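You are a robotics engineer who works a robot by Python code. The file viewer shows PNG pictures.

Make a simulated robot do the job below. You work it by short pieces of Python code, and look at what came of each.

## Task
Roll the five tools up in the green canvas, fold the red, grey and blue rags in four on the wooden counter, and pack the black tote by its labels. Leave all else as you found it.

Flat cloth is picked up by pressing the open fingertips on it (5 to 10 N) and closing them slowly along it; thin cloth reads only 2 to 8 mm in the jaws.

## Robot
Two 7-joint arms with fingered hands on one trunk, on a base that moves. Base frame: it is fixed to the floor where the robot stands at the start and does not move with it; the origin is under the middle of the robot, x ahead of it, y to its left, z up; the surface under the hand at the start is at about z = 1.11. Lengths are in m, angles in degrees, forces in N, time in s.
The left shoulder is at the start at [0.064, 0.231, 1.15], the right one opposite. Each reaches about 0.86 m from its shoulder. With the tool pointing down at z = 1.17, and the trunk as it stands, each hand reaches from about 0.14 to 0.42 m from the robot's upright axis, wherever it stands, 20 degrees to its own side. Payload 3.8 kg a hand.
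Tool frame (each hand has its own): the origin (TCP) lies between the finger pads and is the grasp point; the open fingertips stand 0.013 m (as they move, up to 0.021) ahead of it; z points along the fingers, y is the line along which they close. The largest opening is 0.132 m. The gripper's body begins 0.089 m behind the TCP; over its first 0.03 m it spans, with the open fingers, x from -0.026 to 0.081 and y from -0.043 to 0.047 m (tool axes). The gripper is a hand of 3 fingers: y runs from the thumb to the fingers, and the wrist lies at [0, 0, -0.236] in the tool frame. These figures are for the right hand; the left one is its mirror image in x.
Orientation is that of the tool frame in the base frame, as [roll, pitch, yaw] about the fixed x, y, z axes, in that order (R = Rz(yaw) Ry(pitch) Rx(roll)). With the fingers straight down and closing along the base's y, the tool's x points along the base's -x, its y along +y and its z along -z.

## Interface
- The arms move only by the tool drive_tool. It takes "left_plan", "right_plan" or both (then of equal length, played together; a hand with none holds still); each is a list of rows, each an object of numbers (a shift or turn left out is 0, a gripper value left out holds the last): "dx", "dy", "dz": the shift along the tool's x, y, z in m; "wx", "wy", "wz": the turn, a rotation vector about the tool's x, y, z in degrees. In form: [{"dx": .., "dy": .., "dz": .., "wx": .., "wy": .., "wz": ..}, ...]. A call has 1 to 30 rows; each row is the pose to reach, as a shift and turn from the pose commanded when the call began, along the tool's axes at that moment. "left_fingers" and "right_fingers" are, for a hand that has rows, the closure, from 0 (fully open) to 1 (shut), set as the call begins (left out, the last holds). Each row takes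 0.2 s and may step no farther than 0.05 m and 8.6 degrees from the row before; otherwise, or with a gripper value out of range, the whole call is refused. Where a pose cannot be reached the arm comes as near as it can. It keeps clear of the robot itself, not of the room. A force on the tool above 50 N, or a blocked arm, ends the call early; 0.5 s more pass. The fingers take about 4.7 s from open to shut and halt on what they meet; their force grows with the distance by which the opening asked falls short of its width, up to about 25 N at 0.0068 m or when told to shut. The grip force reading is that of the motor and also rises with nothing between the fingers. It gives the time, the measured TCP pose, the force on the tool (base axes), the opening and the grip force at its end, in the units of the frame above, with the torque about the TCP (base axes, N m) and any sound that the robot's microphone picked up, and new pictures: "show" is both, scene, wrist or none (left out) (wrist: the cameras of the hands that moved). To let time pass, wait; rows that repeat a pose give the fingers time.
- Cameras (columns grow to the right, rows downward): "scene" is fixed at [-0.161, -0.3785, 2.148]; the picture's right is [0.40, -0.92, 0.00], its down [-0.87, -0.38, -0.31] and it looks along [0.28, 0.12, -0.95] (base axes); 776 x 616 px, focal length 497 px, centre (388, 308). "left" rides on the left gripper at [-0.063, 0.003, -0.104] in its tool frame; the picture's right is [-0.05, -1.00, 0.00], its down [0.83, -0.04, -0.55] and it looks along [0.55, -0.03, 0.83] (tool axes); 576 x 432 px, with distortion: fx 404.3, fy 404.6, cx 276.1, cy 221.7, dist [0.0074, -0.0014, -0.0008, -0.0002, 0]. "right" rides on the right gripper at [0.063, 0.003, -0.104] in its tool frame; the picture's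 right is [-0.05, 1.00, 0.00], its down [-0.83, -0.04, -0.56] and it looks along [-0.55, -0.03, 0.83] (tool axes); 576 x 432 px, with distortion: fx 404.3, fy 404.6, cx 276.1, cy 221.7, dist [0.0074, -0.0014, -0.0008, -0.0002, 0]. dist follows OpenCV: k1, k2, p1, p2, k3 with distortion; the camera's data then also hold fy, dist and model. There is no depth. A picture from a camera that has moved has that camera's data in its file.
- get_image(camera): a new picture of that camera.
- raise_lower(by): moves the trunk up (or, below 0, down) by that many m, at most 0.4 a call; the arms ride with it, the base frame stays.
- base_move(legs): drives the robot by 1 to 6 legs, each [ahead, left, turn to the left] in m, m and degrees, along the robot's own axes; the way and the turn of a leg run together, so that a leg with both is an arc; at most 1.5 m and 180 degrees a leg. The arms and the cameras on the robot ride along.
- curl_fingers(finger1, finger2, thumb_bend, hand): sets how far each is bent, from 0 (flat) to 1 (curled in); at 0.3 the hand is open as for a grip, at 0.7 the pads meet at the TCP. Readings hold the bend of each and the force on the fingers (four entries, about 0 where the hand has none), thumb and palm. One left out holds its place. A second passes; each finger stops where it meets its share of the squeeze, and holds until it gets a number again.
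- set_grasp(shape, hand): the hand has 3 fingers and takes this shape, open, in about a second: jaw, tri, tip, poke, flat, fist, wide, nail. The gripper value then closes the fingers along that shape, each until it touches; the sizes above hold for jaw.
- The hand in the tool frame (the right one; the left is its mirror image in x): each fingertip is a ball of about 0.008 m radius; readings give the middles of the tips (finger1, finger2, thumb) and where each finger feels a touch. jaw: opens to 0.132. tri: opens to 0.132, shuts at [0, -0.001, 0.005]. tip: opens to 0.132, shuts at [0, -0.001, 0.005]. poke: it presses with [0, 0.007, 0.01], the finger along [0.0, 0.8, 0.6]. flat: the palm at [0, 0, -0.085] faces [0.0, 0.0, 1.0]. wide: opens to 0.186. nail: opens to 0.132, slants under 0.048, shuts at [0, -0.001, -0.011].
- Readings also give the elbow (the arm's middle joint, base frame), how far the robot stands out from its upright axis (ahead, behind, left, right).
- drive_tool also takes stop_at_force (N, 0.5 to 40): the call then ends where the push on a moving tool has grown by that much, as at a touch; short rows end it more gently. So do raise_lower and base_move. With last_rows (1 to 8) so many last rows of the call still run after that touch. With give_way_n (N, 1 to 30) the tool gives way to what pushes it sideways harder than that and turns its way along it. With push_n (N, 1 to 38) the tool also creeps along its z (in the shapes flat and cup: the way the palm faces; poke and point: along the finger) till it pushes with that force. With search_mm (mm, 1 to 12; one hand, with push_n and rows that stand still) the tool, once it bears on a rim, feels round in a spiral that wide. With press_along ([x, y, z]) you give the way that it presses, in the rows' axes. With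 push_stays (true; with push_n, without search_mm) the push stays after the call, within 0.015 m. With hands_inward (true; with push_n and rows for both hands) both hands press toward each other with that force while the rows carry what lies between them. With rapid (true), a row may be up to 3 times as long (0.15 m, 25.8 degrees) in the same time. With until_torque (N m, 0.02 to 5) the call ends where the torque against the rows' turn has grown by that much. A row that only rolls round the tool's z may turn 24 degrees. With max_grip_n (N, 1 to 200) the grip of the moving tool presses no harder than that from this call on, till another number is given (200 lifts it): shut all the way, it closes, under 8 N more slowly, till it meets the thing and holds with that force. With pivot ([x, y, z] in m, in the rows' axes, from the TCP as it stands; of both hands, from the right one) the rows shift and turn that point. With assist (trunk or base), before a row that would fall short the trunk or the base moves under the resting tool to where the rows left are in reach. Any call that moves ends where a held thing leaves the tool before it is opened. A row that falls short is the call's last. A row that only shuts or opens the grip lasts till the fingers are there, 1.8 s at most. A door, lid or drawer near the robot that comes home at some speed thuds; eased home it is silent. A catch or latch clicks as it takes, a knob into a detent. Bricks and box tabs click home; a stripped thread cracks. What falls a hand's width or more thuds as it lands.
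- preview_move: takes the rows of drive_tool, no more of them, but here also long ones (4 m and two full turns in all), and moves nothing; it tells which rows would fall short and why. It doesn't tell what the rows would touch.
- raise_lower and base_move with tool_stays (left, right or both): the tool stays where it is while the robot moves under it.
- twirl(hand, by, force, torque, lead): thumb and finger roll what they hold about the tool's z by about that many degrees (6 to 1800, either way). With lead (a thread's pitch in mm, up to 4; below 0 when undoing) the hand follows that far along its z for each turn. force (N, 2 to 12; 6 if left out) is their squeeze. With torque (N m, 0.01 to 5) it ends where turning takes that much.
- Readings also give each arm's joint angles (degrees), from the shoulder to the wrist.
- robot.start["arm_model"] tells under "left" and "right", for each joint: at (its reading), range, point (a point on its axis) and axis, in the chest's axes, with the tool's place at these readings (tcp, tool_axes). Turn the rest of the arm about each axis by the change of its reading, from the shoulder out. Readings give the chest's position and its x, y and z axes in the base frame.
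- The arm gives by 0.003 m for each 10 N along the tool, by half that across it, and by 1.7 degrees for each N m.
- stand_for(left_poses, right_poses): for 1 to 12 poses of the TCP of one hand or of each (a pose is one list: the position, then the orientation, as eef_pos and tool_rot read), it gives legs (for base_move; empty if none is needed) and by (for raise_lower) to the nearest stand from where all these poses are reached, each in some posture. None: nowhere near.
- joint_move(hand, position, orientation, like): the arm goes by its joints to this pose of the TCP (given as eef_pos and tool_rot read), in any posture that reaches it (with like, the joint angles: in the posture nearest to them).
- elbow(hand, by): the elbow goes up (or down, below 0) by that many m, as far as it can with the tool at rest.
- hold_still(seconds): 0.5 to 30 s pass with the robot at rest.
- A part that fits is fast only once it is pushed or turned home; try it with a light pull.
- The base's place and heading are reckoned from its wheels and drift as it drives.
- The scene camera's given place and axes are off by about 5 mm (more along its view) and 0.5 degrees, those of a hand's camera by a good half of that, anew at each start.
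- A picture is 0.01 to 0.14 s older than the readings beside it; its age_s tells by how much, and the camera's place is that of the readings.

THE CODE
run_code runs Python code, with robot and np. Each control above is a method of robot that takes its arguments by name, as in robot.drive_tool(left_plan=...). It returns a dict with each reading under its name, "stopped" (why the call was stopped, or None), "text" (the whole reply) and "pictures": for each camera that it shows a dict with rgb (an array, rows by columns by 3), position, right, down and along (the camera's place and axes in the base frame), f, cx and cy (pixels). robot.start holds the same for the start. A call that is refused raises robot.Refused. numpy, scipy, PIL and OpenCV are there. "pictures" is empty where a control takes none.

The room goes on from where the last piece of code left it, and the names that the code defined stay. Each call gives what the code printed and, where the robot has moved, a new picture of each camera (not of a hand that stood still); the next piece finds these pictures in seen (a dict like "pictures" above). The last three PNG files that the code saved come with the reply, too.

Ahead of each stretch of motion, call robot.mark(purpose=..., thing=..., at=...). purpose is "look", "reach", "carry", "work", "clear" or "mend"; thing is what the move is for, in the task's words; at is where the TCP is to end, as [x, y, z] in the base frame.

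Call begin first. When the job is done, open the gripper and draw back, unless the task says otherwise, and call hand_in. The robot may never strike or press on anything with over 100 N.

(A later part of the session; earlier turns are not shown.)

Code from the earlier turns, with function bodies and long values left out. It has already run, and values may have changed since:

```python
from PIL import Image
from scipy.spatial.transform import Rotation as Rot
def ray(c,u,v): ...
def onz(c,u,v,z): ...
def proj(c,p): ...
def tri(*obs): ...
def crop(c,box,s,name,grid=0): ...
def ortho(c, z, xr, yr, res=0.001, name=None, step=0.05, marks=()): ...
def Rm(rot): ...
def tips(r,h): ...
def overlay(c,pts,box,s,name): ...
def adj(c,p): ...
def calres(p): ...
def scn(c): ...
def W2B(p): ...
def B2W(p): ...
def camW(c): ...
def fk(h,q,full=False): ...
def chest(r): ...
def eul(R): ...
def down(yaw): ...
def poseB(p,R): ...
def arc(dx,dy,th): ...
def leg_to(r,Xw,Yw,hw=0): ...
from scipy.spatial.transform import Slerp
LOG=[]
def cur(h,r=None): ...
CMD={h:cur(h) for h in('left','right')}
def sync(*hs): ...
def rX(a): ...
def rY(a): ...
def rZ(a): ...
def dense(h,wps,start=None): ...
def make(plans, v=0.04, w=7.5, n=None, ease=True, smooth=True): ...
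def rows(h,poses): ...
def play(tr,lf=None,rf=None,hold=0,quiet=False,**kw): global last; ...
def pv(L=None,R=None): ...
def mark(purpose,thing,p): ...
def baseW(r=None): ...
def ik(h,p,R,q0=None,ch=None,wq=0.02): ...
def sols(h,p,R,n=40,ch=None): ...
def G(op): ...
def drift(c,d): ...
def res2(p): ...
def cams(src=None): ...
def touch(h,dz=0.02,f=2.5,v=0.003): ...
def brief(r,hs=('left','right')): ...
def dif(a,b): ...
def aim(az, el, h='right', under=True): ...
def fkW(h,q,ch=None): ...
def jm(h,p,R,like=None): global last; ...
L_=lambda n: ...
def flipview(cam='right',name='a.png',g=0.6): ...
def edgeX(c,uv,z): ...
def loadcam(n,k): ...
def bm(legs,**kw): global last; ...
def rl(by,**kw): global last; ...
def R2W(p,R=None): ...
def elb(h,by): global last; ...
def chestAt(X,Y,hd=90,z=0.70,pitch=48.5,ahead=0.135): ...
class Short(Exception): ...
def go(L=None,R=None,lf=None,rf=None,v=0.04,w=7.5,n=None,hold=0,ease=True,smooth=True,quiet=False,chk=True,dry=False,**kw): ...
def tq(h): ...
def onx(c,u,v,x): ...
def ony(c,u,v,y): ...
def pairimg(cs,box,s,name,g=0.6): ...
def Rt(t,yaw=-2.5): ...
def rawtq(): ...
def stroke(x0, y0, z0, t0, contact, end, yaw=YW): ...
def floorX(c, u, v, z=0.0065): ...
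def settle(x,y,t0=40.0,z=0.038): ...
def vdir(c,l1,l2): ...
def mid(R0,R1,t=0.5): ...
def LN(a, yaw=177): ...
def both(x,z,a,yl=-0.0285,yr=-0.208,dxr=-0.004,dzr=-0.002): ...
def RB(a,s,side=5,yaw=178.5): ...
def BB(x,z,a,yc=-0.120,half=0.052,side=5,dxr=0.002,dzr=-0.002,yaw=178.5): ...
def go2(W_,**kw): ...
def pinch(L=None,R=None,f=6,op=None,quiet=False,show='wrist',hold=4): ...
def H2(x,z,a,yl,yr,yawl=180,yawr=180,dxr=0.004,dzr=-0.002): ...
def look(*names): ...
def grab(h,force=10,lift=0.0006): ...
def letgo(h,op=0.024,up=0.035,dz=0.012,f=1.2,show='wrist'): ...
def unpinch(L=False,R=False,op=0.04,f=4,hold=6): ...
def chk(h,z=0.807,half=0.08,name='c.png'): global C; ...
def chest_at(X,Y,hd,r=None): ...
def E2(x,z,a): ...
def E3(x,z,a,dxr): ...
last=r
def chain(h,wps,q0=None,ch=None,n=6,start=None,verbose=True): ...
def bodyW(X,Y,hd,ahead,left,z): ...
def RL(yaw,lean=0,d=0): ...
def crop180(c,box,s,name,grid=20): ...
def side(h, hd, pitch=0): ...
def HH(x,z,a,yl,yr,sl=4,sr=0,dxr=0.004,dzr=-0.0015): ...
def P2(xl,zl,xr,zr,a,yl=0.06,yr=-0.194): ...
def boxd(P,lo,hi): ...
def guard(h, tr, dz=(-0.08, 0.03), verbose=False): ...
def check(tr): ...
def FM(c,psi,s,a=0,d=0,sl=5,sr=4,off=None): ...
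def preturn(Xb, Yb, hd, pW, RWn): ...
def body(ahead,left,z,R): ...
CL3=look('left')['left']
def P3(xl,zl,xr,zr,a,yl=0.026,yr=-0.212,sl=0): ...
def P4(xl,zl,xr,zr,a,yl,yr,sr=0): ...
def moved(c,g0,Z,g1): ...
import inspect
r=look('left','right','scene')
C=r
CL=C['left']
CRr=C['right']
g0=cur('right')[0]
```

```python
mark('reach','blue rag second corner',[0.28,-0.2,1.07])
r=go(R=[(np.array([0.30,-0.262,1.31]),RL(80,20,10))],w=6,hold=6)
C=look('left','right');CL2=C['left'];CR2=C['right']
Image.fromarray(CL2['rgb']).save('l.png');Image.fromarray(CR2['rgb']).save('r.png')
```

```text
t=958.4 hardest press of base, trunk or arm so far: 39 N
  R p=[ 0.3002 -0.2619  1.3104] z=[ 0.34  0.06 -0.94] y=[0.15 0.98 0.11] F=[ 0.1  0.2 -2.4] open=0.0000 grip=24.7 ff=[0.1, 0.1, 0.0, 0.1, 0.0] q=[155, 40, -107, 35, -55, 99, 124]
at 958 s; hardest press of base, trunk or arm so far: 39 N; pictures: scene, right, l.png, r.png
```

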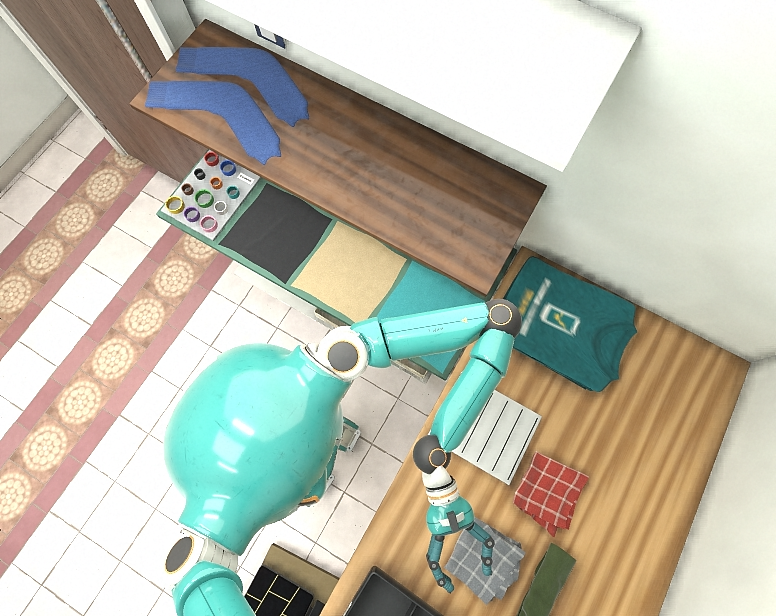

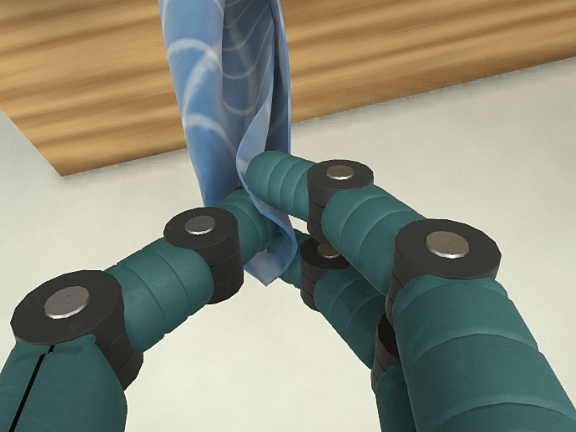

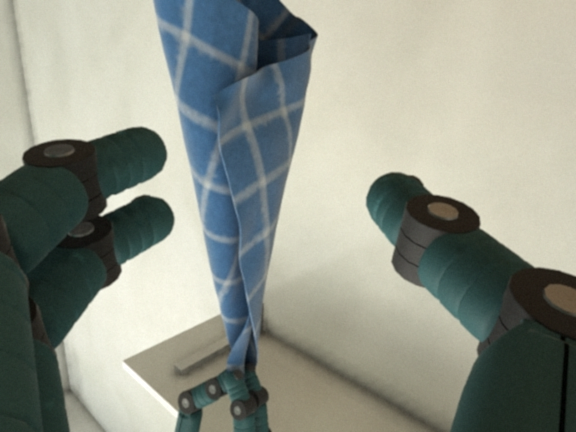

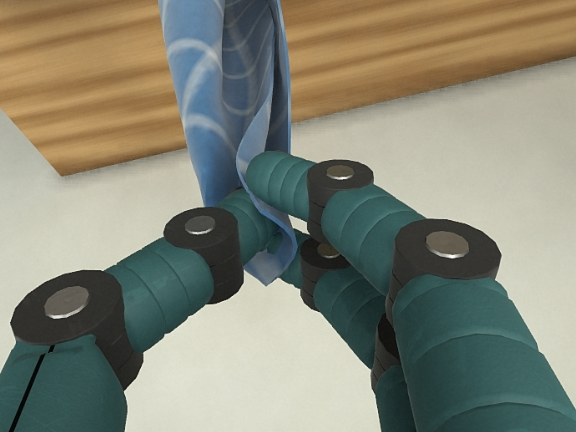

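```python
g1=cur('right')[0]
CLm=moved(CL,g0,rZ(-90),g1)
for a,b in [((146,88),(216,97)),((150,72),(216,97)),((195,103),(243,130)),((215,165),(250,185))]:
    print(tri((CLm,)+a,(CL2,)+b))
o,d=ray(CL2,216,97)
for t in np.arange(0.18,0.32,0.02):
    p=o+d*t; print(round(t,2),p.round(3),'dist %.3f'%np.linalg.norm(p-g1))
crop(CL2,(140,0,340,220),4,'a.png',20)
```

```text
(array([ 0.2477, -0.2245,  1.0761]), [0.0021046092279441964, 0.0021046092279445815])
(array([ 0.2497, -0.227 ,  1.0707]), [0.0033855932450480757, 0.003385593245048123])
(array([ 0.2824, -0.241 ,  1.0903]), [0.004078052818712177, 0.004078052818712016])
(array([ 0.2957, -0.2476,  1.1308]), [0.0026497357050078428, 0.0026497357050075097])
0.18 [ 0.217 -0.186  1.073] dist 0.263
0.2 [ 0.229 -0.202  1.073] dist 0.255
0.22 [ 0.242 -0.217  1.074] dist 0.248
0.24 [ 0.254 -0.233  1.074] dist 0.242
0.26 [ 0.267 -0.249  1.075] dist 0.238
0.28 [ 0.28  -0.264  1.076] dist 0.236
0.3 [ 0.292 -0.28   1.076] dist 0.235
0.32 [ 0.305 -0.295  1.077] dist 0.236
at 958 s; hardest press of base, trunk or arm so far: 39 N; pictures: a.png
```

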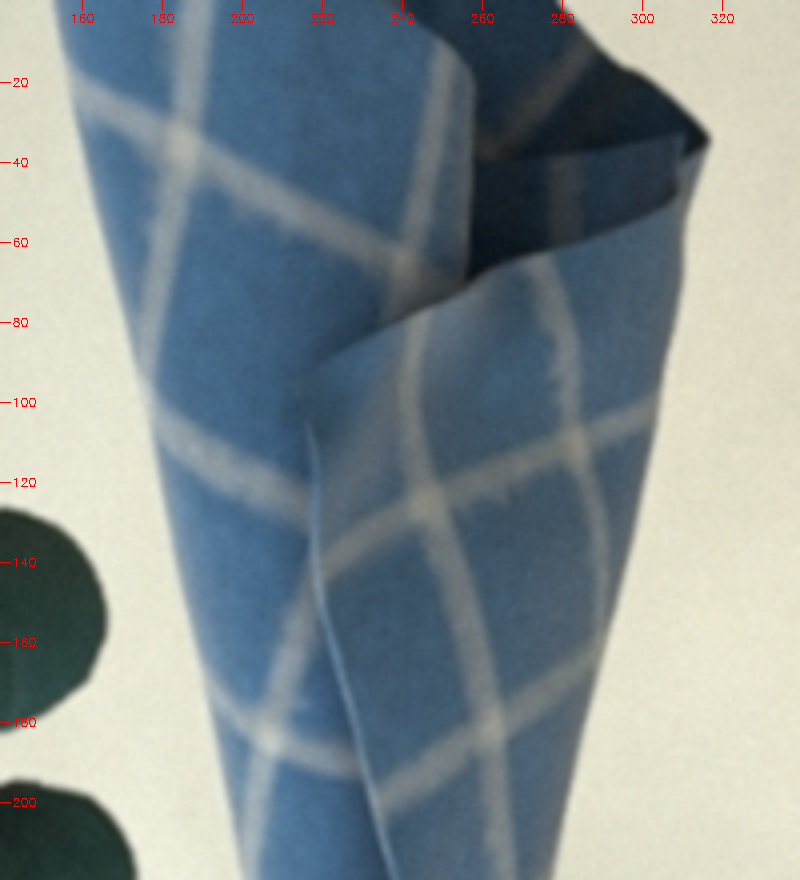

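```python
tg=(np.array([0.315,-0.225,1.31]),RL(60,20,-10))
chain('right',[tg])
r=go(R=[tg],w=5,v=0.02,hold=7)
C=look('left');CL3=C['left']; g2=cur('right')[0]
Image.fromarray(CL3['rgb']).save('l.png')
crop(CL3,(180,0,420,240),4,'a.png',20)
```

```text
[ 0.315 -0.225  1.31 ] err 4.1 [ 152.   23. -107.   11.  -61.  105.  136.] marg 9.0 elbow [ 0.   -0.27  1.35] wrist [ 0.23 -0.21  1.53]
PREVIEW (6 rows): right hand would fall short: row 5, 6 (row 5: the arm is stretched; short by 0.005 m and 2.0 degrees; no clear posture reaches the last pose from here; it does with the base 0.1 m ahead and 0.0 to the left; it does with the tool turned by [-15.0, -2.0, 2.0] degrees about the base axes; with assist the robot looks for a place fro
Traceback (most recent call last):
  File "code333", line 3, in <module>
    r=go(R=[tg],w=5,v=0.02,hold=7)
  File "code65", line 15, in go
    if chk and len(next(iter(tr.values())))>2 and not check(tr): raise Short()
                                                                 ^^^^^^^^^^^^^
Short
at 958 s; hardest press of base, trunk or arm so far: 39 N; pictures: scene
```

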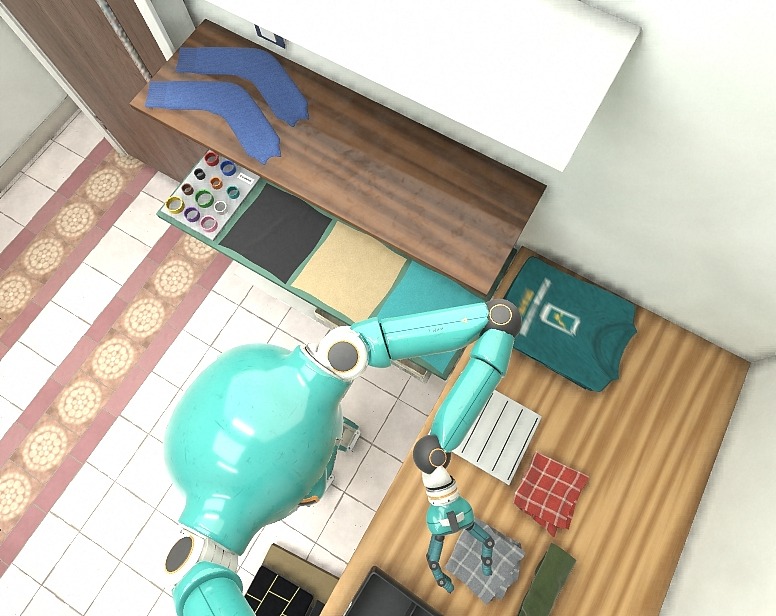

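```python
tg=(np.array([0.305,-0.232,1.30]),RL(60,20,-10))
chain('right',[tg])
r=go(R=[tg],w=5,v=0.02,hold=7)
C=look('left');CL3=C['left']; g2=cur('right')[0]
Image.fromarray(CL3['rgb']).save('l.png')
crop(CL3,(180,0,420,240),4,'a.png',20)
```

```text
[ 0.305 -0.232  1.3  ] err 0.0 [ 155.   32. -111.   30.  -56.  100.  144.] marg 15.0 elbow [-0.01 -0.32  1.37] wrist [ 0.23 -0.22  1.52]
t=961.1 hardest press of base, trunk or arm so far: 39 N
  R p=[ 0.3049 -0.2317  1.2999] z=[ 0.34 -0.06 -0.94] y=[0.48 0.87 0.12] F=[-0.5  0.5 -2.2] open=0.0000 grip=24.4 ff=[0.0, 0.0, 0.0, 0.1, 0.0] q=[155, 32, -111, 30, -56, 100, 144]
at 961 s; hardest press of base, trunk or arm so far: 39 N; pictures: scene, right, l.png, a.png
```

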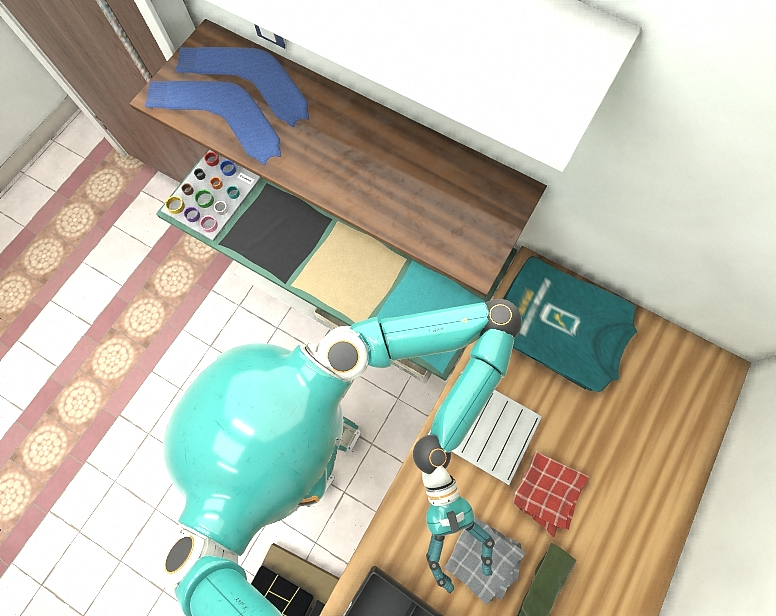

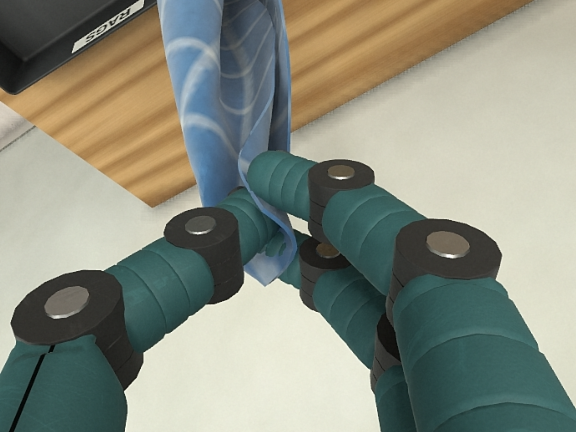

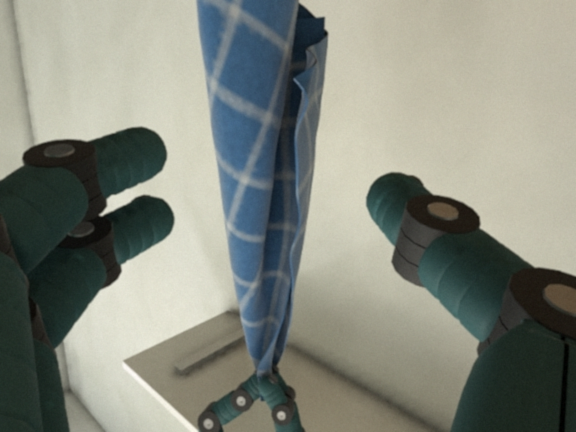

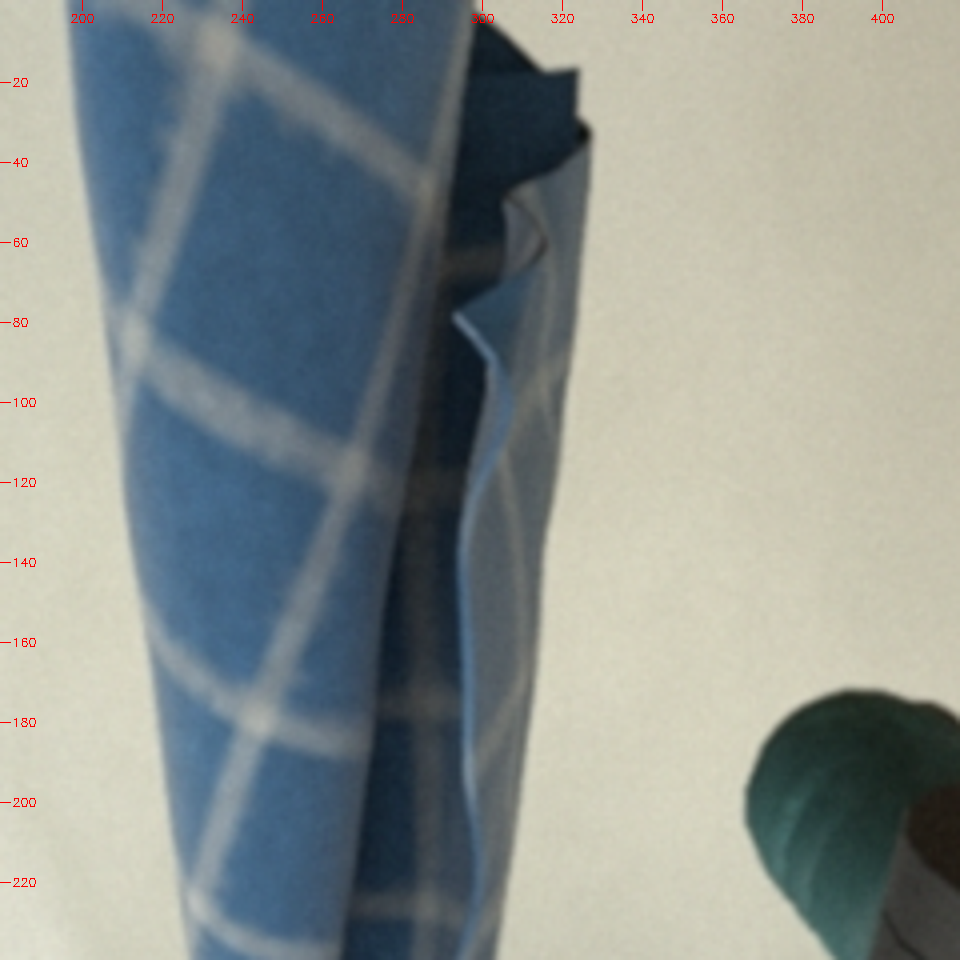

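```python
CL2m=moved(CL2,g1,rZ(-20),g2)
for nm,a,b in [('corner',(215,96),(293,78)),('edge1',(219,143),(296,128)),('x1',(246,125),(310,105)),('pleat1',(242,66),(286,48)),('pleat2',(186,37),(234,13)),('pleat3',(207,183),(244,180)),('pleat4',(176,100),(212,87))]:
    p,e=tri((CL2m,)+a,(CL3,)+b); pl,Rl=cur('left'); print(nm,p.round(4),np.round(e,4),'tool',(Rl.T@(p-pl)).round(3),'dist %.3f'%np.linalg.norm(p-g2))
```

```text
corner [ 0.2722 -0.1919  1.063 ] [0.0004 0.0004] tool [-0.008 -0.009  0.111] dist 0.242
edge1 [ 0.2736 -0.1889  1.0885] [0.0009 0.0009] tool [ 0.016 -0.012  0.103] dist 0.218
x1 [ 0.2932 -0.196   1.078 ] [0.0018 0.0018] tool [ 0.011 -0.02   0.125] dist 0.225
pleat1 [ 0.3017 -0.2246  1.045 ] [0.0001 0.0001] tool [-0.014 -0.005  0.158] dist 0.255
pleat2 [ 0.2675 -0.2334  1.0303] [0.0001 0.0001] tool [-0.033  0.025  0.144] dist 0.272
pleat3 [ 0.2815 -0.2377  1.1255] [0.0006 0.0006] tool [0.063 0.018 0.132] dist 0.176
pleat4 [ 0.2636 -0.248   1.069 ] [0.0003 0.0003] tool [0.007 0.038 0.141] dist 0.235
at 961 s; hardest press of base, trunk or arm so far: 39 N; pictures: none, as the robot has not moved
```

```python
pl,Rl=cur('left')
tgt=pl+Rl@np.array([0.007,-0.0145,0.121]); Rn=side('left',-36,-15); print(tgt)
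mark('reach','blue rag second corner',tgt)
pre=tgt-Rn[:,2]*0.045
chain('left',[(pre,Rn),(tgt,Rn)])
r=go(L=[(pre,Rn)],lf=G(0.036),v=0.025,hold=2)
C=look('left');CL4=C['left']
Image.fromarray(CL4['rgb']).save('l.png')
print(proj(CL4,np.array([0.2722,-0.1919,1.063])),proj(CL4,tgt))
crop(CL4,(160,0,400,240),4,'a.png',20)
```

```text
[ 0.2859 -0.1969  1.0749]
[ 0.251 -0.171  1.086] err 0.0 [ 100.   54.  -68.  126. -160.   62.  170.] marg 2.0 elbow [0.07 0.26 1.14] wrist [ 0.07 -0.04  1.15]
[ 0.286 -0.197  1.075] err 0.0 [ 100.   49.  -69.  117. -162.   58.  169.] marg 2.0 elbow [0.08 0.24 1.13] wrist [ 0.1  -0.06  1.14]
t=963.1 hardest press of base, trunk or arm so far: 39 N
  L p=[ 0.2506 -0.1717  1.0861] z=[ 0.78 -0.57 -0.26] y=[-0.59 -0.81 -0.  ] F=[-0.3  0.3  0.2] open=0.0348 grip=0.1 ff=[0.0, 0.1, 0.0, 0.0, 0.1] q=[89, 49, -56, 126, -159, 66, 159]
[266.8479 115.3576] [275.9154 144.3402]
at 963 s; hardest press of base, trunk or arm so far: 39 N; pictures: scene, left, l.png, a.png
```

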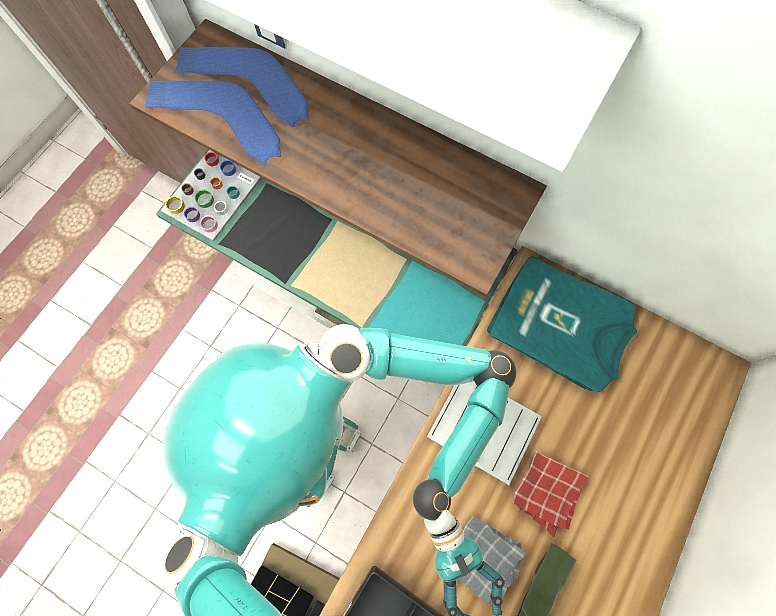

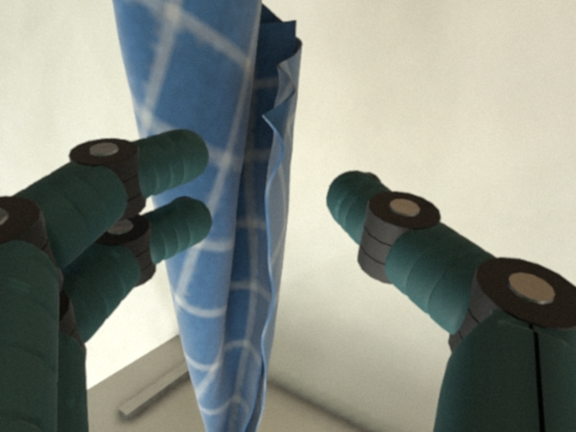

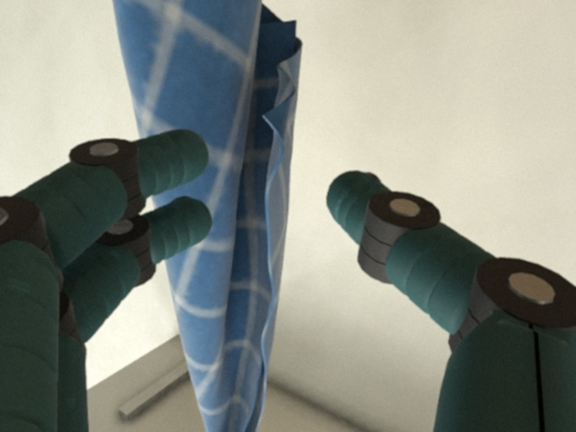

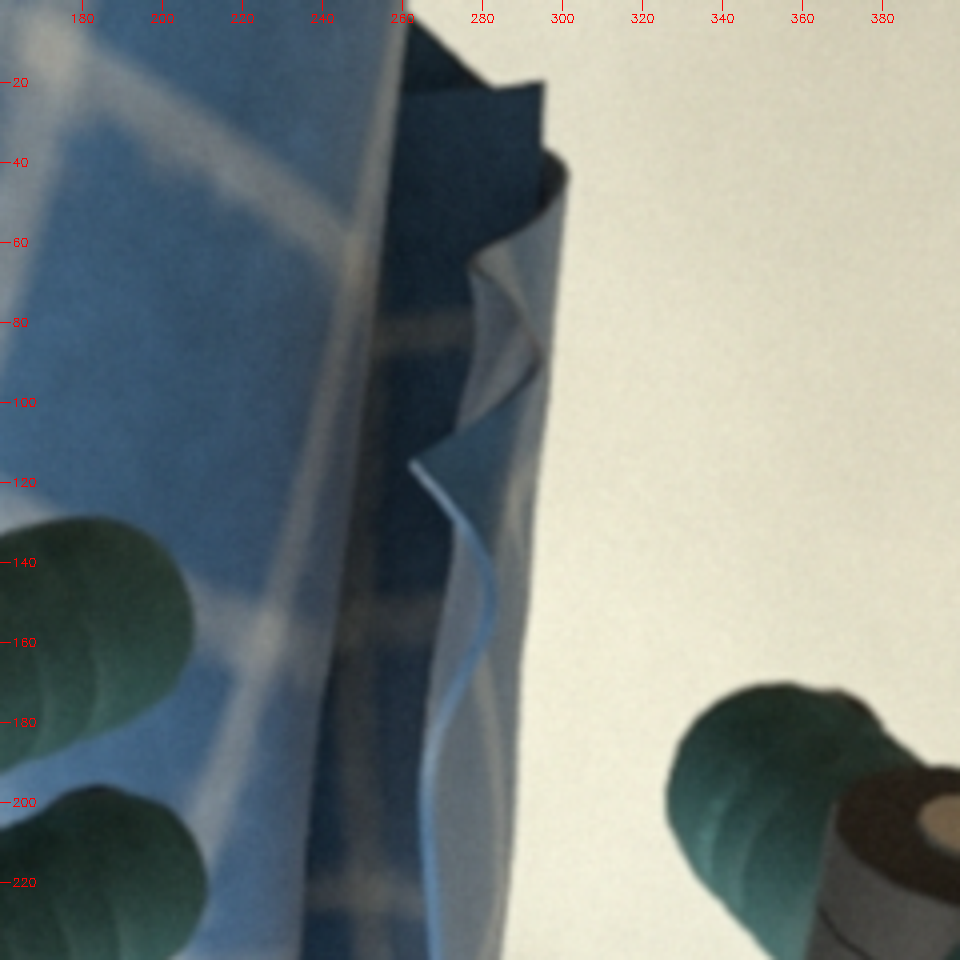

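```python
pc,e=tri((CL2m,215,96),(CL3,293,78),(CL4,262.5,116)); print(pc,e)
pl,Rl=cur('left'); print('corner in target tool frame',(Rn.T@(pc-tgt)).round(4))
r=go(L=[(tgt,Rn)],v=0.015,hold=1)
C=look('left');CL5=C['left']
crop(CL5,(140,40,400,300),3.5,'a.png',20)
```

```text
[ 0.2728 -0.1934  1.0631] [0.000325699600241043, 0.0008949593092210733, 0.0007164427034093177]
corner in target tool frame [-0.0146  0.0048 -0.0092]
t=964.5 hardest press of base, trunk or arm so far: 39 N
  L p=[ 0.2862 -0.1977  1.0749] z=[ 0.78 -0.57 -0.26] y=[-0.59 -0.81 -0.  ] F=[-0.6  0.4  0.3] open=0.0348 grip=0.1 ff=[0.0, 0.0, 0.0, 0.1, 0.0] q=[86, 41, -51, 116, -161, 63, 150]
at 965 s; hardest press of base, trunk or arm so far: 39 N; pictures: scene, left, a.png
```

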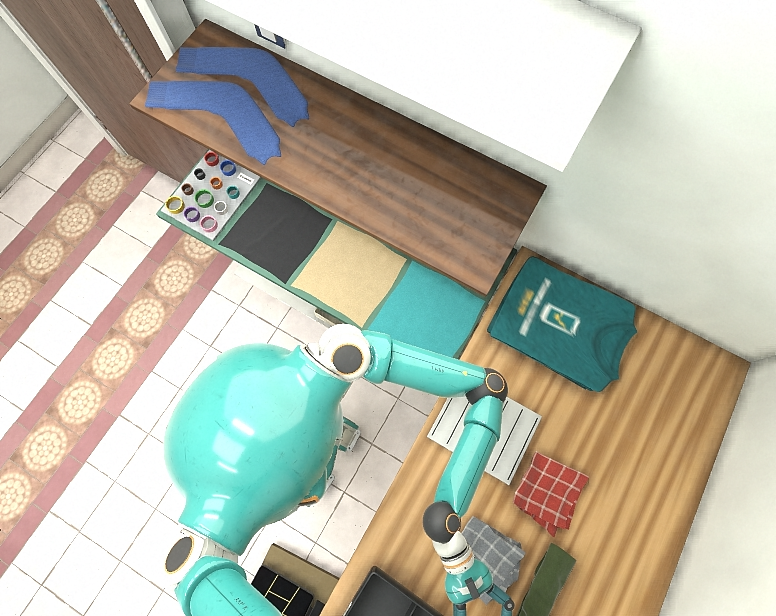

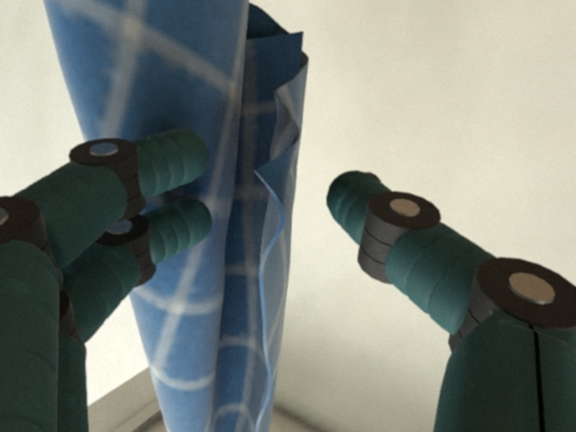

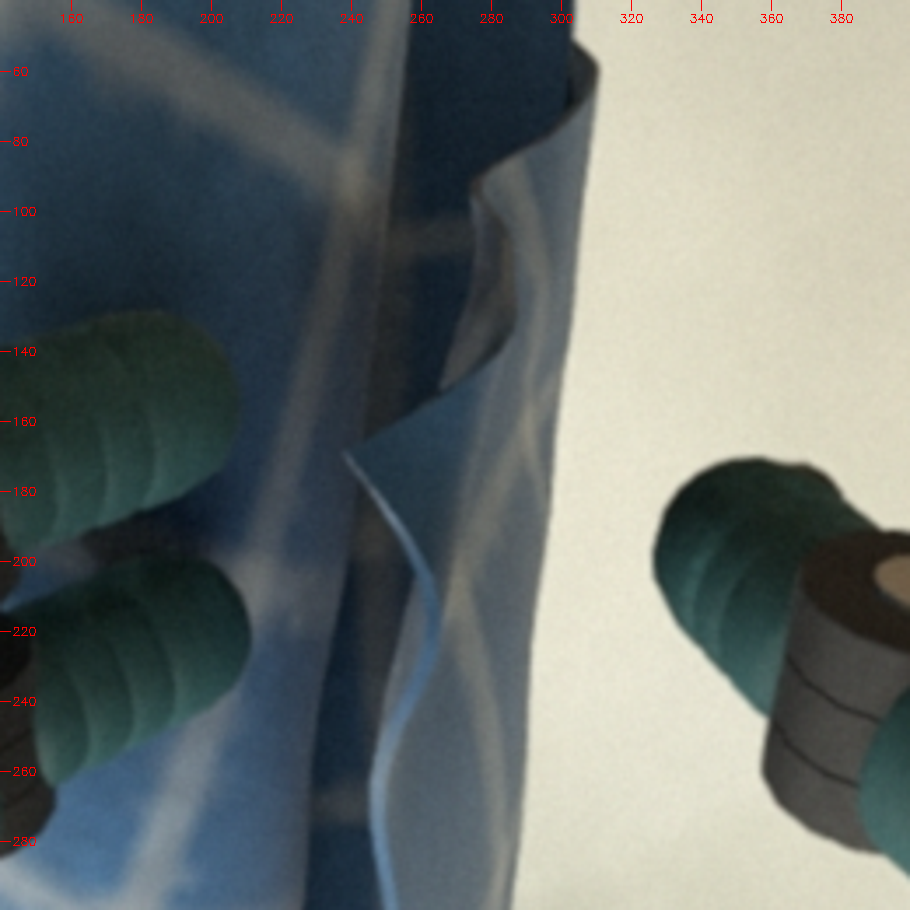

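```python
mark('work','blue rag',tgt)
r=go(L=[None],lf=1.0,n=1,hold=5,max_grip_n=200,show='wrist')
C=look('left');crop(C['left'],(140,40,400,300),3.5,'a.png',20)
```

```text
t=967.5 hardest press of base, trunk or arm so far: 39 N
  L p=[ 0.286  -0.1974  1.0751] z=[ 0.78 -0.57 -0.26] y=[-0.59 -0.81 -0.  ] F=[-0.2  0.2  1.2] open=0.0000 grip=25.2 ff=[0.1, 0.0, 0.0, 0.0, 0.0] q=[86, 41, -51, 116, -161, 63, 150]
at 968 s; hardest press of base, trunk or arm so far: 39 N; pictures: scene, left, a.png
```

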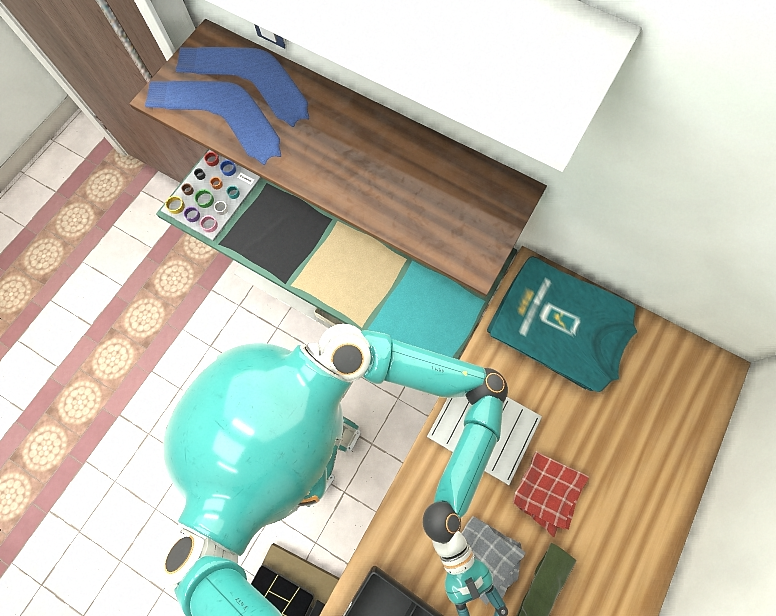

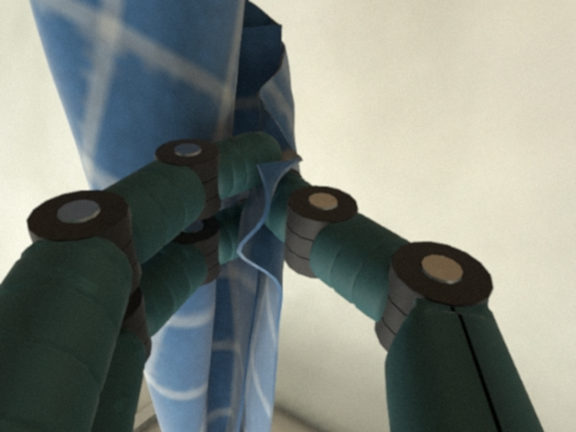

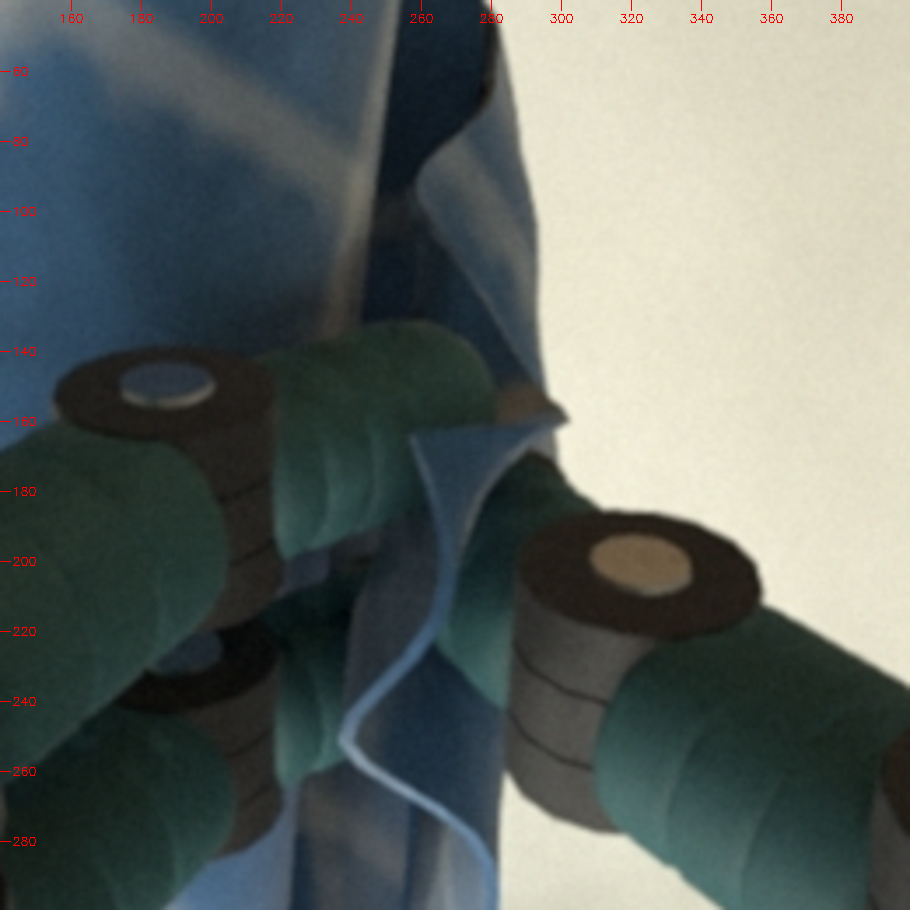

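```python
def mid(Ra,Rb,t): return Slerp([0,1],Rot.from_matrix([Ra,Rb]))(t).as_matrix()
pl,Rl=CMD['left'];pr,Rr=CMD['right']
RLe=RB(5,1,3,180);RRe=RB(5,-1,0,180)
Lw=[(np.array([0.235,-0.095,1.125]),mid(Rl,RLe,0.35)),(np.array([0.16,-0.01,1.14]),mid(Rl,RLe,0.72)),(np.array([0.09,0.015,1.125]),RLe)]
Rw=[(np.array([0.26,-0.225,1.27]),RL(100,18,-5)),(np.array([0.18,-0.2,1.20]),RL(145,12,0)),(np.array([0.094,-0.195,1.124]),RRe)]
for a,b in zip(Lw,Rw): print(np.linalg.norm(a[0]-b[0]).round(3))
chain('left',Lw);chain('right',Rw)
go(L=Lw,R=Rw,v=0.03,w=6.5,dry=True)
```

```text
0.196
0.2
0.21
[ 0.235 -0.095  1.125] err 0.0 [  98.   63.  -45.  118. -105.   68.  115.] marg 26.0 elbow [0.04 0.31 1.16] wrist [0.11 0.04 1.27]
[ 0.16 -0.01  1.14] err 0.0 [108.  69. -43. 113. -76.  93.  89.] marg 22.0 elbow [0.02 0.32 1.21] wrist [0.1  0.07 1.35]
[0.09  0.015 1.125] err 0.0 [114.  65. -47. 116. -66. 110.  86.] marg 5.0 elbow [0.04 0.3  1.23] wrist [0.07 0.03 1.36]
[ 0.26  -0.225  1.27 ] err 0.0 [ 157.   45. -105.   59.  -57.   95.  120.] marg 13.0 elbow [-0.03 -0.39  1.39] wrist [ 0.19 -0.22  1.49]
[ 0.18 -0.2   1.2 ] err 0.0 [154.  54. -98.  87. -57.  91.  93.] marg 16.0 elbow [-0.04 -0.44  1.38] wrist [ 0.13 -0.2   1.43]
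[ 0.094 -0.195  1.124] err 0.0 [149.  60. -93. 109. -55.  86.  74.] marg 21.0 elbow [-0.03 -0.47  1.35] wrist [ 0.07 -0.19  1.36]
dry True 20
at 971 s; hardest press of base, trunk or arm so far: 39 N; pictures: scene
```

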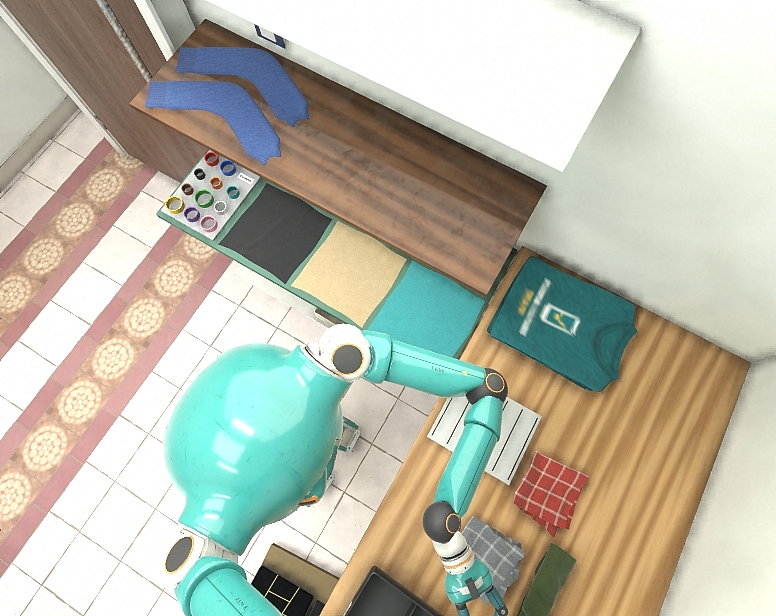

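```python
Lw[-1]=(np.array([0.07,0.02,1.11]),RB(7,1,3,180)); Rw[-1]=(np.array([0.074,-0.195,1.109]),RB(7,-1,0,180))
mark('work','blue rag',Lw[-1][0])
r=go(L=Lw,R=Rw,v=0.025,w=6,hold=4)
C=look()
print(r['left_wrist_force'],r['right_wrist_force'])
```

```text
t=976.0 hardest press of base, trunk or arm so far: 39 N
  L p=[0.0706 0.0198 1.1099] z=[ 0.12 -0.05 -0.99] y=[-0.99  0.   -0.12] F=[ 0.5 -0.   0.3] open=0.0000 grip=25.5 ff=[0.0, 0.0, 0.0, 0.0, 0.0] q=[117, 70, -52, 123, -64, 103, 88]
  R p=[ 0.0734 -0.195   1.1088] z=[ 0.12 -0.   -0.99] y=[-0.99  0.   -0.12] F=[-0.1  0.9 -2. ] open=0.0000 grip=24.7 ff=[0.0, 0.1, 0.0, 0.0, 0.0] q=[148, 62, -90, 116, -58, 84, 79]
[-0.1, -0.5, 0.3] [0.9, 0.0, -2.0]
at 977 s; hardest press of base, trunk or arm so far: 39 N; pictures: scene, right, left
```

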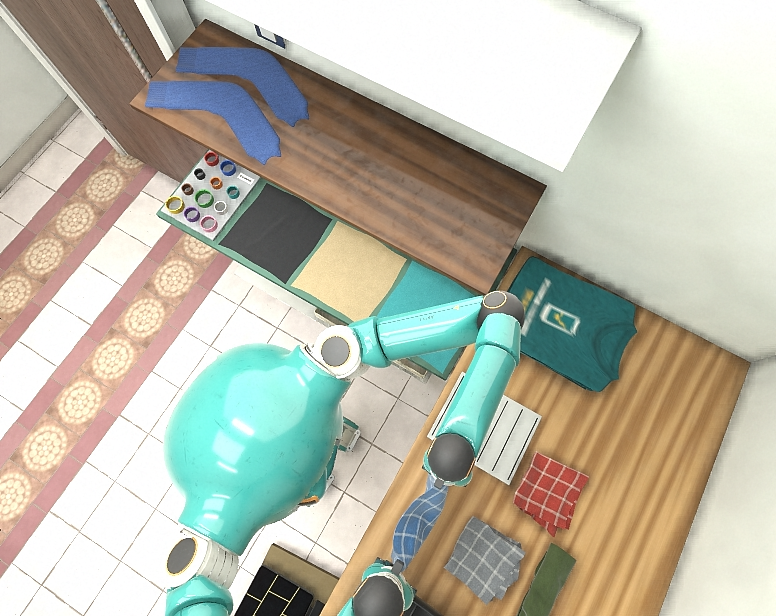

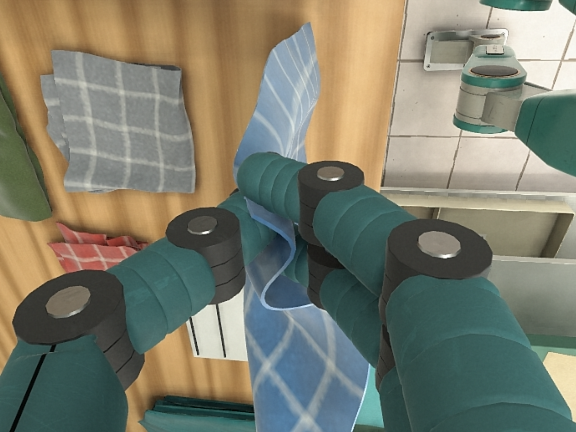

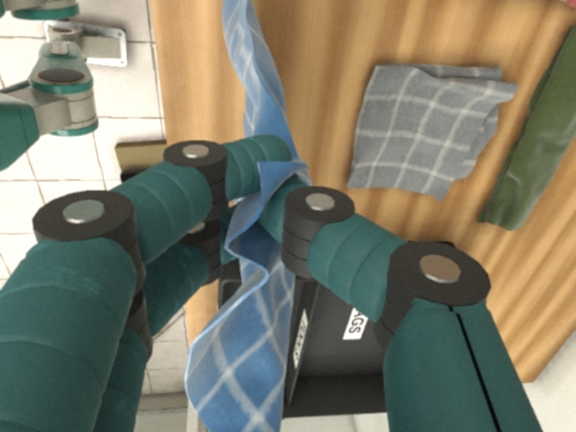

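```python
print(list(last.keys()))
for i,r_ in enumerate(LOG[-62:]):
    try:
        (a,Ra),(b,Rb)=cur('left',r_),cur('right',r_)
        print(len(LOG)-62+i,round(r_['time'],0) if 'time' in r_ else '',a.round(3),Ra[:,2].round(2),b.round(3),Rb[:,2].round(2),'op',r_.get('left_gripper_opening',r_.get('left_opening')),r_.get('right_gripper_opening',r_.get('right_opening')))
    except Exception as e: print(i,e)
```

```text
['stopped', 'text', 'time_s', 'left_eef_pos', 'left_tool_rot', 'left_wrist_force', 'left_mean force', 'left_wrist_torque', 'left_opening', 'left_finger_force', 'left_shape', 'left_bend', 'left_finger forces', 'left_fingertips', 'left_joint angles', 'left_elbow', 'right_eef_pos', 'right_tool_rot', 'right_wrist_force', 'right_mean force', 'right_wrist_torque', 'right_opening', 'right_finger_force', 'right_shape', 'right_bend', 'right_finger forces', 'right_fingertips', 'right_joint angles', 'right_elbow', "left joints allow a turn about the tool's z of", "right joints allow a turn about the tool's z of", 'trunk travel left (down, up)', 'robot x, y, heading', 'stands out', 'chest position', 'chest axes', 'hardest press of base, trunk or arm so far', 'pictures', 'bad']
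348  [-0.283  0.485  1.137] [-0. -0. -1.] [0.15  0.106 1.   ] [ 0.  0. -1.] op 0.0495 0.0505
349  [-0.283  0.486  1.126] [-0.  0. -1.] [0.15  0.106 1.   ] [ 0.  0. -1.] op 0.05 0.0505
350  [-0.283  0.486  1.125] [-0.  0. -1.] [0.15  0.106 1.   ] [ 0.  0. -1.] op 0.0505 0.0505
351  [-0.282  0.486  1.125] [ 0.  0. -1.] [0.15  0.106 1.   ] [ 0.  0. -1.] op 0.0 0.0505
352  [-0.284  0.478  1.166] [-0. -0. -1.] [0.15  0.106 1.   ] [ 0.  0. -1.] op 0.0 0.0505
353  [-0.275  0.42   1.259] [ 0.16  0.47 -0.87] [0.15  0.107 1.   ] [ 0.  0. -1.] op 0.0 0.0505
354  [0.155 0.138 1.258] [ 0.49  0.1  -0.87] [ 0.094 -0.386  1.   ] [ 0. -0. -1.] op 0.0 0.0505
355  [0.259 0.01  1.351] [ 0.53  0.05 -0.85] [ 0.174 -0.11   1.04 ] [0.62 0.79 0.  ] op 0.0 0.0595
356  [0.22  0.05  1.375] [ 0.58 -0.1  -0.81] [ 0.241 -0.11   1.061] [0.26 0.96 0.14] op 0.0 0.0503
357  [0.22  0.05  1.375] [ 0.58 -0.1  -0.81] [ 0.263 -0.011  1.048] [0.11 0.93 0.34] op 0.0 0.042
358  [0.22  0.05  1.376] [ 0.58 -0.1  -0.81] [0.269 0.06  1.072] [0.03 0.91 0.42] op 0.0 0.034
359  [0.22  0.05  1.376] [ 0.58 -0.1  -0.81] [0.27  0.06  1.072] [0.03 0.91 0.42] op 0.0 0.0
360  [0.249 0.029 1.21 ] [ 0.35 -0.13 -0.93] [ 0.294 -0.18   1.18 ] [ 0.37  0.44 -0.82] op 0.0 0.0
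361  [0.245 0.015 1.191] [ 0.35 -0.13 -0.93] [ 0.296 -0.205  1.21 ] [ 0.32  0.35 -0.88] op 0.0553 0.0
362  [ 0.184 -0.126  1.091] [ 0.65 -0.72 -0.24] [ 0.299 -0.285  1.3  ] [ 0.34  0.03 -0.94] op 0.0553 0.0
363  [ 0.218 -0.154  1.102] [ 0.82 -0.51 -0.24] [ 0.299 -0.285  1.3  ] [ 0.3  -0.08 -0.95] op 0.0403 0.0
364  [ 0.197 -0.13   1.106] [ 0.88 -0.39 -0.27] [ 0.303 -0.215  1.3  ] [ 0.3  -0.08 -0.95] op 0.0403 0.0
365  [ 0.288 -0.165  1.112] [ 0.83 -0.5  -0.24] [ 0.303 -0.215  1.3  ] [ 0.3  -0.08 -0.95] op 0.0222 0.0
366  [ 0.311 -0.18   1.099] [ 0.83 -0.5  -0.24] [ 0.303 -0.215  1.3  ] [ 0.3  -0.08 -0.95] op 0.0222 0.0
367  [ 0.318 -0.186  1.097] [ 0.83 -0.5  -0.24] [ 0.303 -0.215  1.3  ] [ 0.3  -0.08 -0.95] op 0.0222 0.0
368  [ 0.318 -0.186  1.097] [ 0.83 -0.5  -0.24] [ 0.303 -0.215  1.3  ] [ 0.3  -0.08 -0.95] op 0.0 0.0
369  [0.189 0.022 1.101] [ 0.09 -0.06 -0.99] [ 0.194 -0.18   1.1  ] [ 0.08  0.   -1.  ] op 0.0 0.0
370  [0.139 0.027 1.101] [ 0.   -0.05 -1.  ] [ 0.145 -0.191  1.1  ] [ 0. -0. -1.] op 0.0 0.0
371  [0.091 0.026 1.105] [ 0.   -0.05 -1.  ] [ 0.096 -0.212  1.105] [ 0. -0. -1.] op 0.0 0.0
372  [0.024 0.026 1.094] [-0.09 -0.05 -0.99] [ 0.031 -0.212  1.12 ] [-0.08  0.   -1.  ] op 0.0 0.0
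373  [0.249 0.026 0.912] [-0.06 -0.   -1.  ] [ 0.275 -0.212  0.926] [-0.05 -0.   -1.  ] op 0.0 0.0
374  [0.069 0.029 0.825] [ 0.07 -0.   -1.  ] [ 0.072 -0.215  0.824] [ 0.07 -0.12 -0.99] op 0.0 0.0
375  [0.069 0.029 0.825] [ 0.07  0.   -1.  ] [ 0.072 -0.215  0.824] [ 0.07 -0.12 -0.99] op 0.0498 0.0505
376  [ 0.169 -0.021  0.914] [-0. -0. -1.] [ 0.08  -0.166  0.915] [-0.  0. -1.] op 0.0498 0.0505
377  [ 0.165 -0.093  0.817] [-0.09  0.   -1.  ] [ 0.076 -0.098  0.817] [ 0.07 -0.   -1.  ] op 0.0498 0.0505
378  [ 0.165 -0.093  0.814] [-0.08  0.01 -1.  ] [ 0.077 -0.097  0.814] [ 0.07  0.   -1.  ] op 0.05 0.0508
379  [ 0.163 -0.093  0.815] [-0.09  0.   -1.  ] [ 0.078 -0.097  0.814] [ 0.08  0.   -1.  ] op 0.0045 0.0027
380  [ 0.164 -0.094  0.849] [-0.09  0.   -1.  ] [ 0.077 -0.098  0.848] [ 0.07 -0.   -1.  ] op 0.004 0.0018
381  [ 0.359 -0.051  0.957] [ 0.28 -0.09 -0.96] [ 0.359 -0.139  0.955] [ 0.28  0.07 -0.96] op 0.0035 0.0015
382  [ 0.234 -0.051  0.829] [ 0.37 -0.09 -0.93] [ 0.235 -0.139  0.828] [ 0.37  0.07 -0.93] op 0.0035 0.0015
383  [ 0.234 -0.051  0.833] [ 0.37 -0.09 -0.92] [ 0.234 -0.139  0.832] [ 0.37  0.07 -0.93] op 0.0465 0.0455
384  [ 0.251 -0.039  0.93 ] [ 0.18 -0.09 -0.98] [ 0.251 -0.152  0.928] [ 0.17  0.07 -0.98] op 0.0465 0.0455
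385  [0.22  0.138 1.204] [ 0.17  0.01 -0.98] [ 0.09  -0.387  0.999] [ 0. -0. -1.] op 0.0503 0.0495
386  [-0.535  0.441  1.204] [-0.    0.18 -0.98] [-0.015  0.291  0.998] [ 0.  0. -1.] op 0.0503 0.0495
387  [-0.519  0.469  1.137] [-0. -0. -1.] [-0.015  0.291  0.998] [ 0.  0. -1.] op 0.0503 0.0495
388  [-0.518  0.468  1.124] [-0.  0. -1.] [-0.015  0.291  0.998] [ 0.  0. -1.] op 0.0495 0.0495
389  [-0.518  0.469  1.123] [-0.  0. -1.] [-0.015  0.291  0.998] [ 0.  0. -1.] op 0.0498 0.0495
390  [-0.518  0.469  1.123] [-0.  0. -1.] [-0.015  0.29   0.999] [ 0.  0. -1.] op 0.0025 0.0495
391  [-0.512  0.446  1.19 ] [-0.02  0.26 -0.97] [-0.015  0.291  0.998] [ 0.  0. -1.] op 0.0025 0.0495
392  [-0.491  0.401  1.26 ] [-0.01  0.5  -0.87] [-0.015  0.291  0.998] [ 0.  0. -1.] op 0.0022 0.0495
393  [0.187 0.079 1.26 ] [ 0.5   0.02 -0.86] [ 0.083 -0.397  0.998] [ 0. -0. -1.] op 0.0022 0.0495
394  [0.245 0.02  1.365] [ 0.56  0.   -0.83] [ 0.205 -0.13   1.05 ] [ 0.34  0.94 -0.  ] op 0.0022 0.059
395  [0.235 0.045 1.365] [ 0.46 -0.32 -0.83] [ 0.23  -0.11   1.085] [0.34 0.94 0.09] op 0.0022 0.0495
396  [0.24  0.099 1.335] [ 0.22 -0.32 -0.92] [ 0.239 -0.094  1.067] [0.07 0.95 0.31] op 0.0022 0.046
397  [0.241 0.1   1.335] [ 0.22 -0.32 -0.92] [0.27  0.    1.082] [-0.17  0.93  0.31] op 0.0022 0.0405
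398  [0.201 0.065 1.335] [ 0.22 -0.32 -0.92] [ 0.236 -0.007  1.088] [-0.35  0.87  0.34] op 0.0022 0.0398
399  [0.201 0.065 1.335] [ 0.22 -0.32 -0.92] [0.219 0.032 1.104] [-0.35  0.87  0.34] op 0.0022 0.0398
400  [0.201 0.065 1.335] [ 0.22 -0.32 -0.92] [0.22  0.032 1.104] [-0.35  0.87  0.34] op 0.0022 0.0
401  [0.235 0.029 1.204] [ 0.25 -0.17 -0.95] [ 0.28  -0.155  1.17 ] [ 0.15  0.55 -0.82] op 0.0022 0.0
402  [0.235 0.025 1.189] [ 0.23 -0.16 -0.96] [ 0.285 -0.18   1.2  ] [ 0.19  0.43 -0.88] op 0.06 0.0
403  [ 0.19  -0.125  1.1  ] [ 0.69 -0.67 -0.26] [ 0.3   -0.27   1.305] [ 0.34  0.06 -0.94] op 0.06 0.0
404  [ 0.19  -0.125  1.1  ] [ 0.69 -0.67 -0.26] [ 0.3   -0.262  1.31 ] [ 0.34  0.06 -0.94] op 0.06 0.0
405  [ 0.19  -0.125  1.1  ] [ 0.69 -0.67 -0.26] [ 0.305 -0.232  1.3  ] [ 0.34 -0.06 -0.94] op 0.06 0.0
406  [ 0.251 -0.172  1.086] [ 0.78 -0.57 -0.26] [ 0.305 -0.232  1.3  ] [ 0.34 -0.06 -0.94] op 0.0348 0.0
407  [ 0.286 -0.198  1.075] [ 0.78 -0.57 -0.26] [ 0.305 -0.232  1.3  ] [ 0.34 -0.06 -0.94] op 0.0348 0.0
408  [ 0.286 -0.197  1.075] [ 0.78 -0.57 -0.26] [ 0.305 -0.232  1.299] [ 0.34 -0.06 -0.94] op 0.0 0.0
409  [0.071 0.02  1.11 ] [ 0.12 -0.05 -0.99] [ 0.073 -0.195  1.109] [ 0.12 -0.   -0.99] op 0.0 0.0
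at 977 s; hardest press of base, trunk or arm so far: 39 N; pictures: none, as the robot has not moved
```

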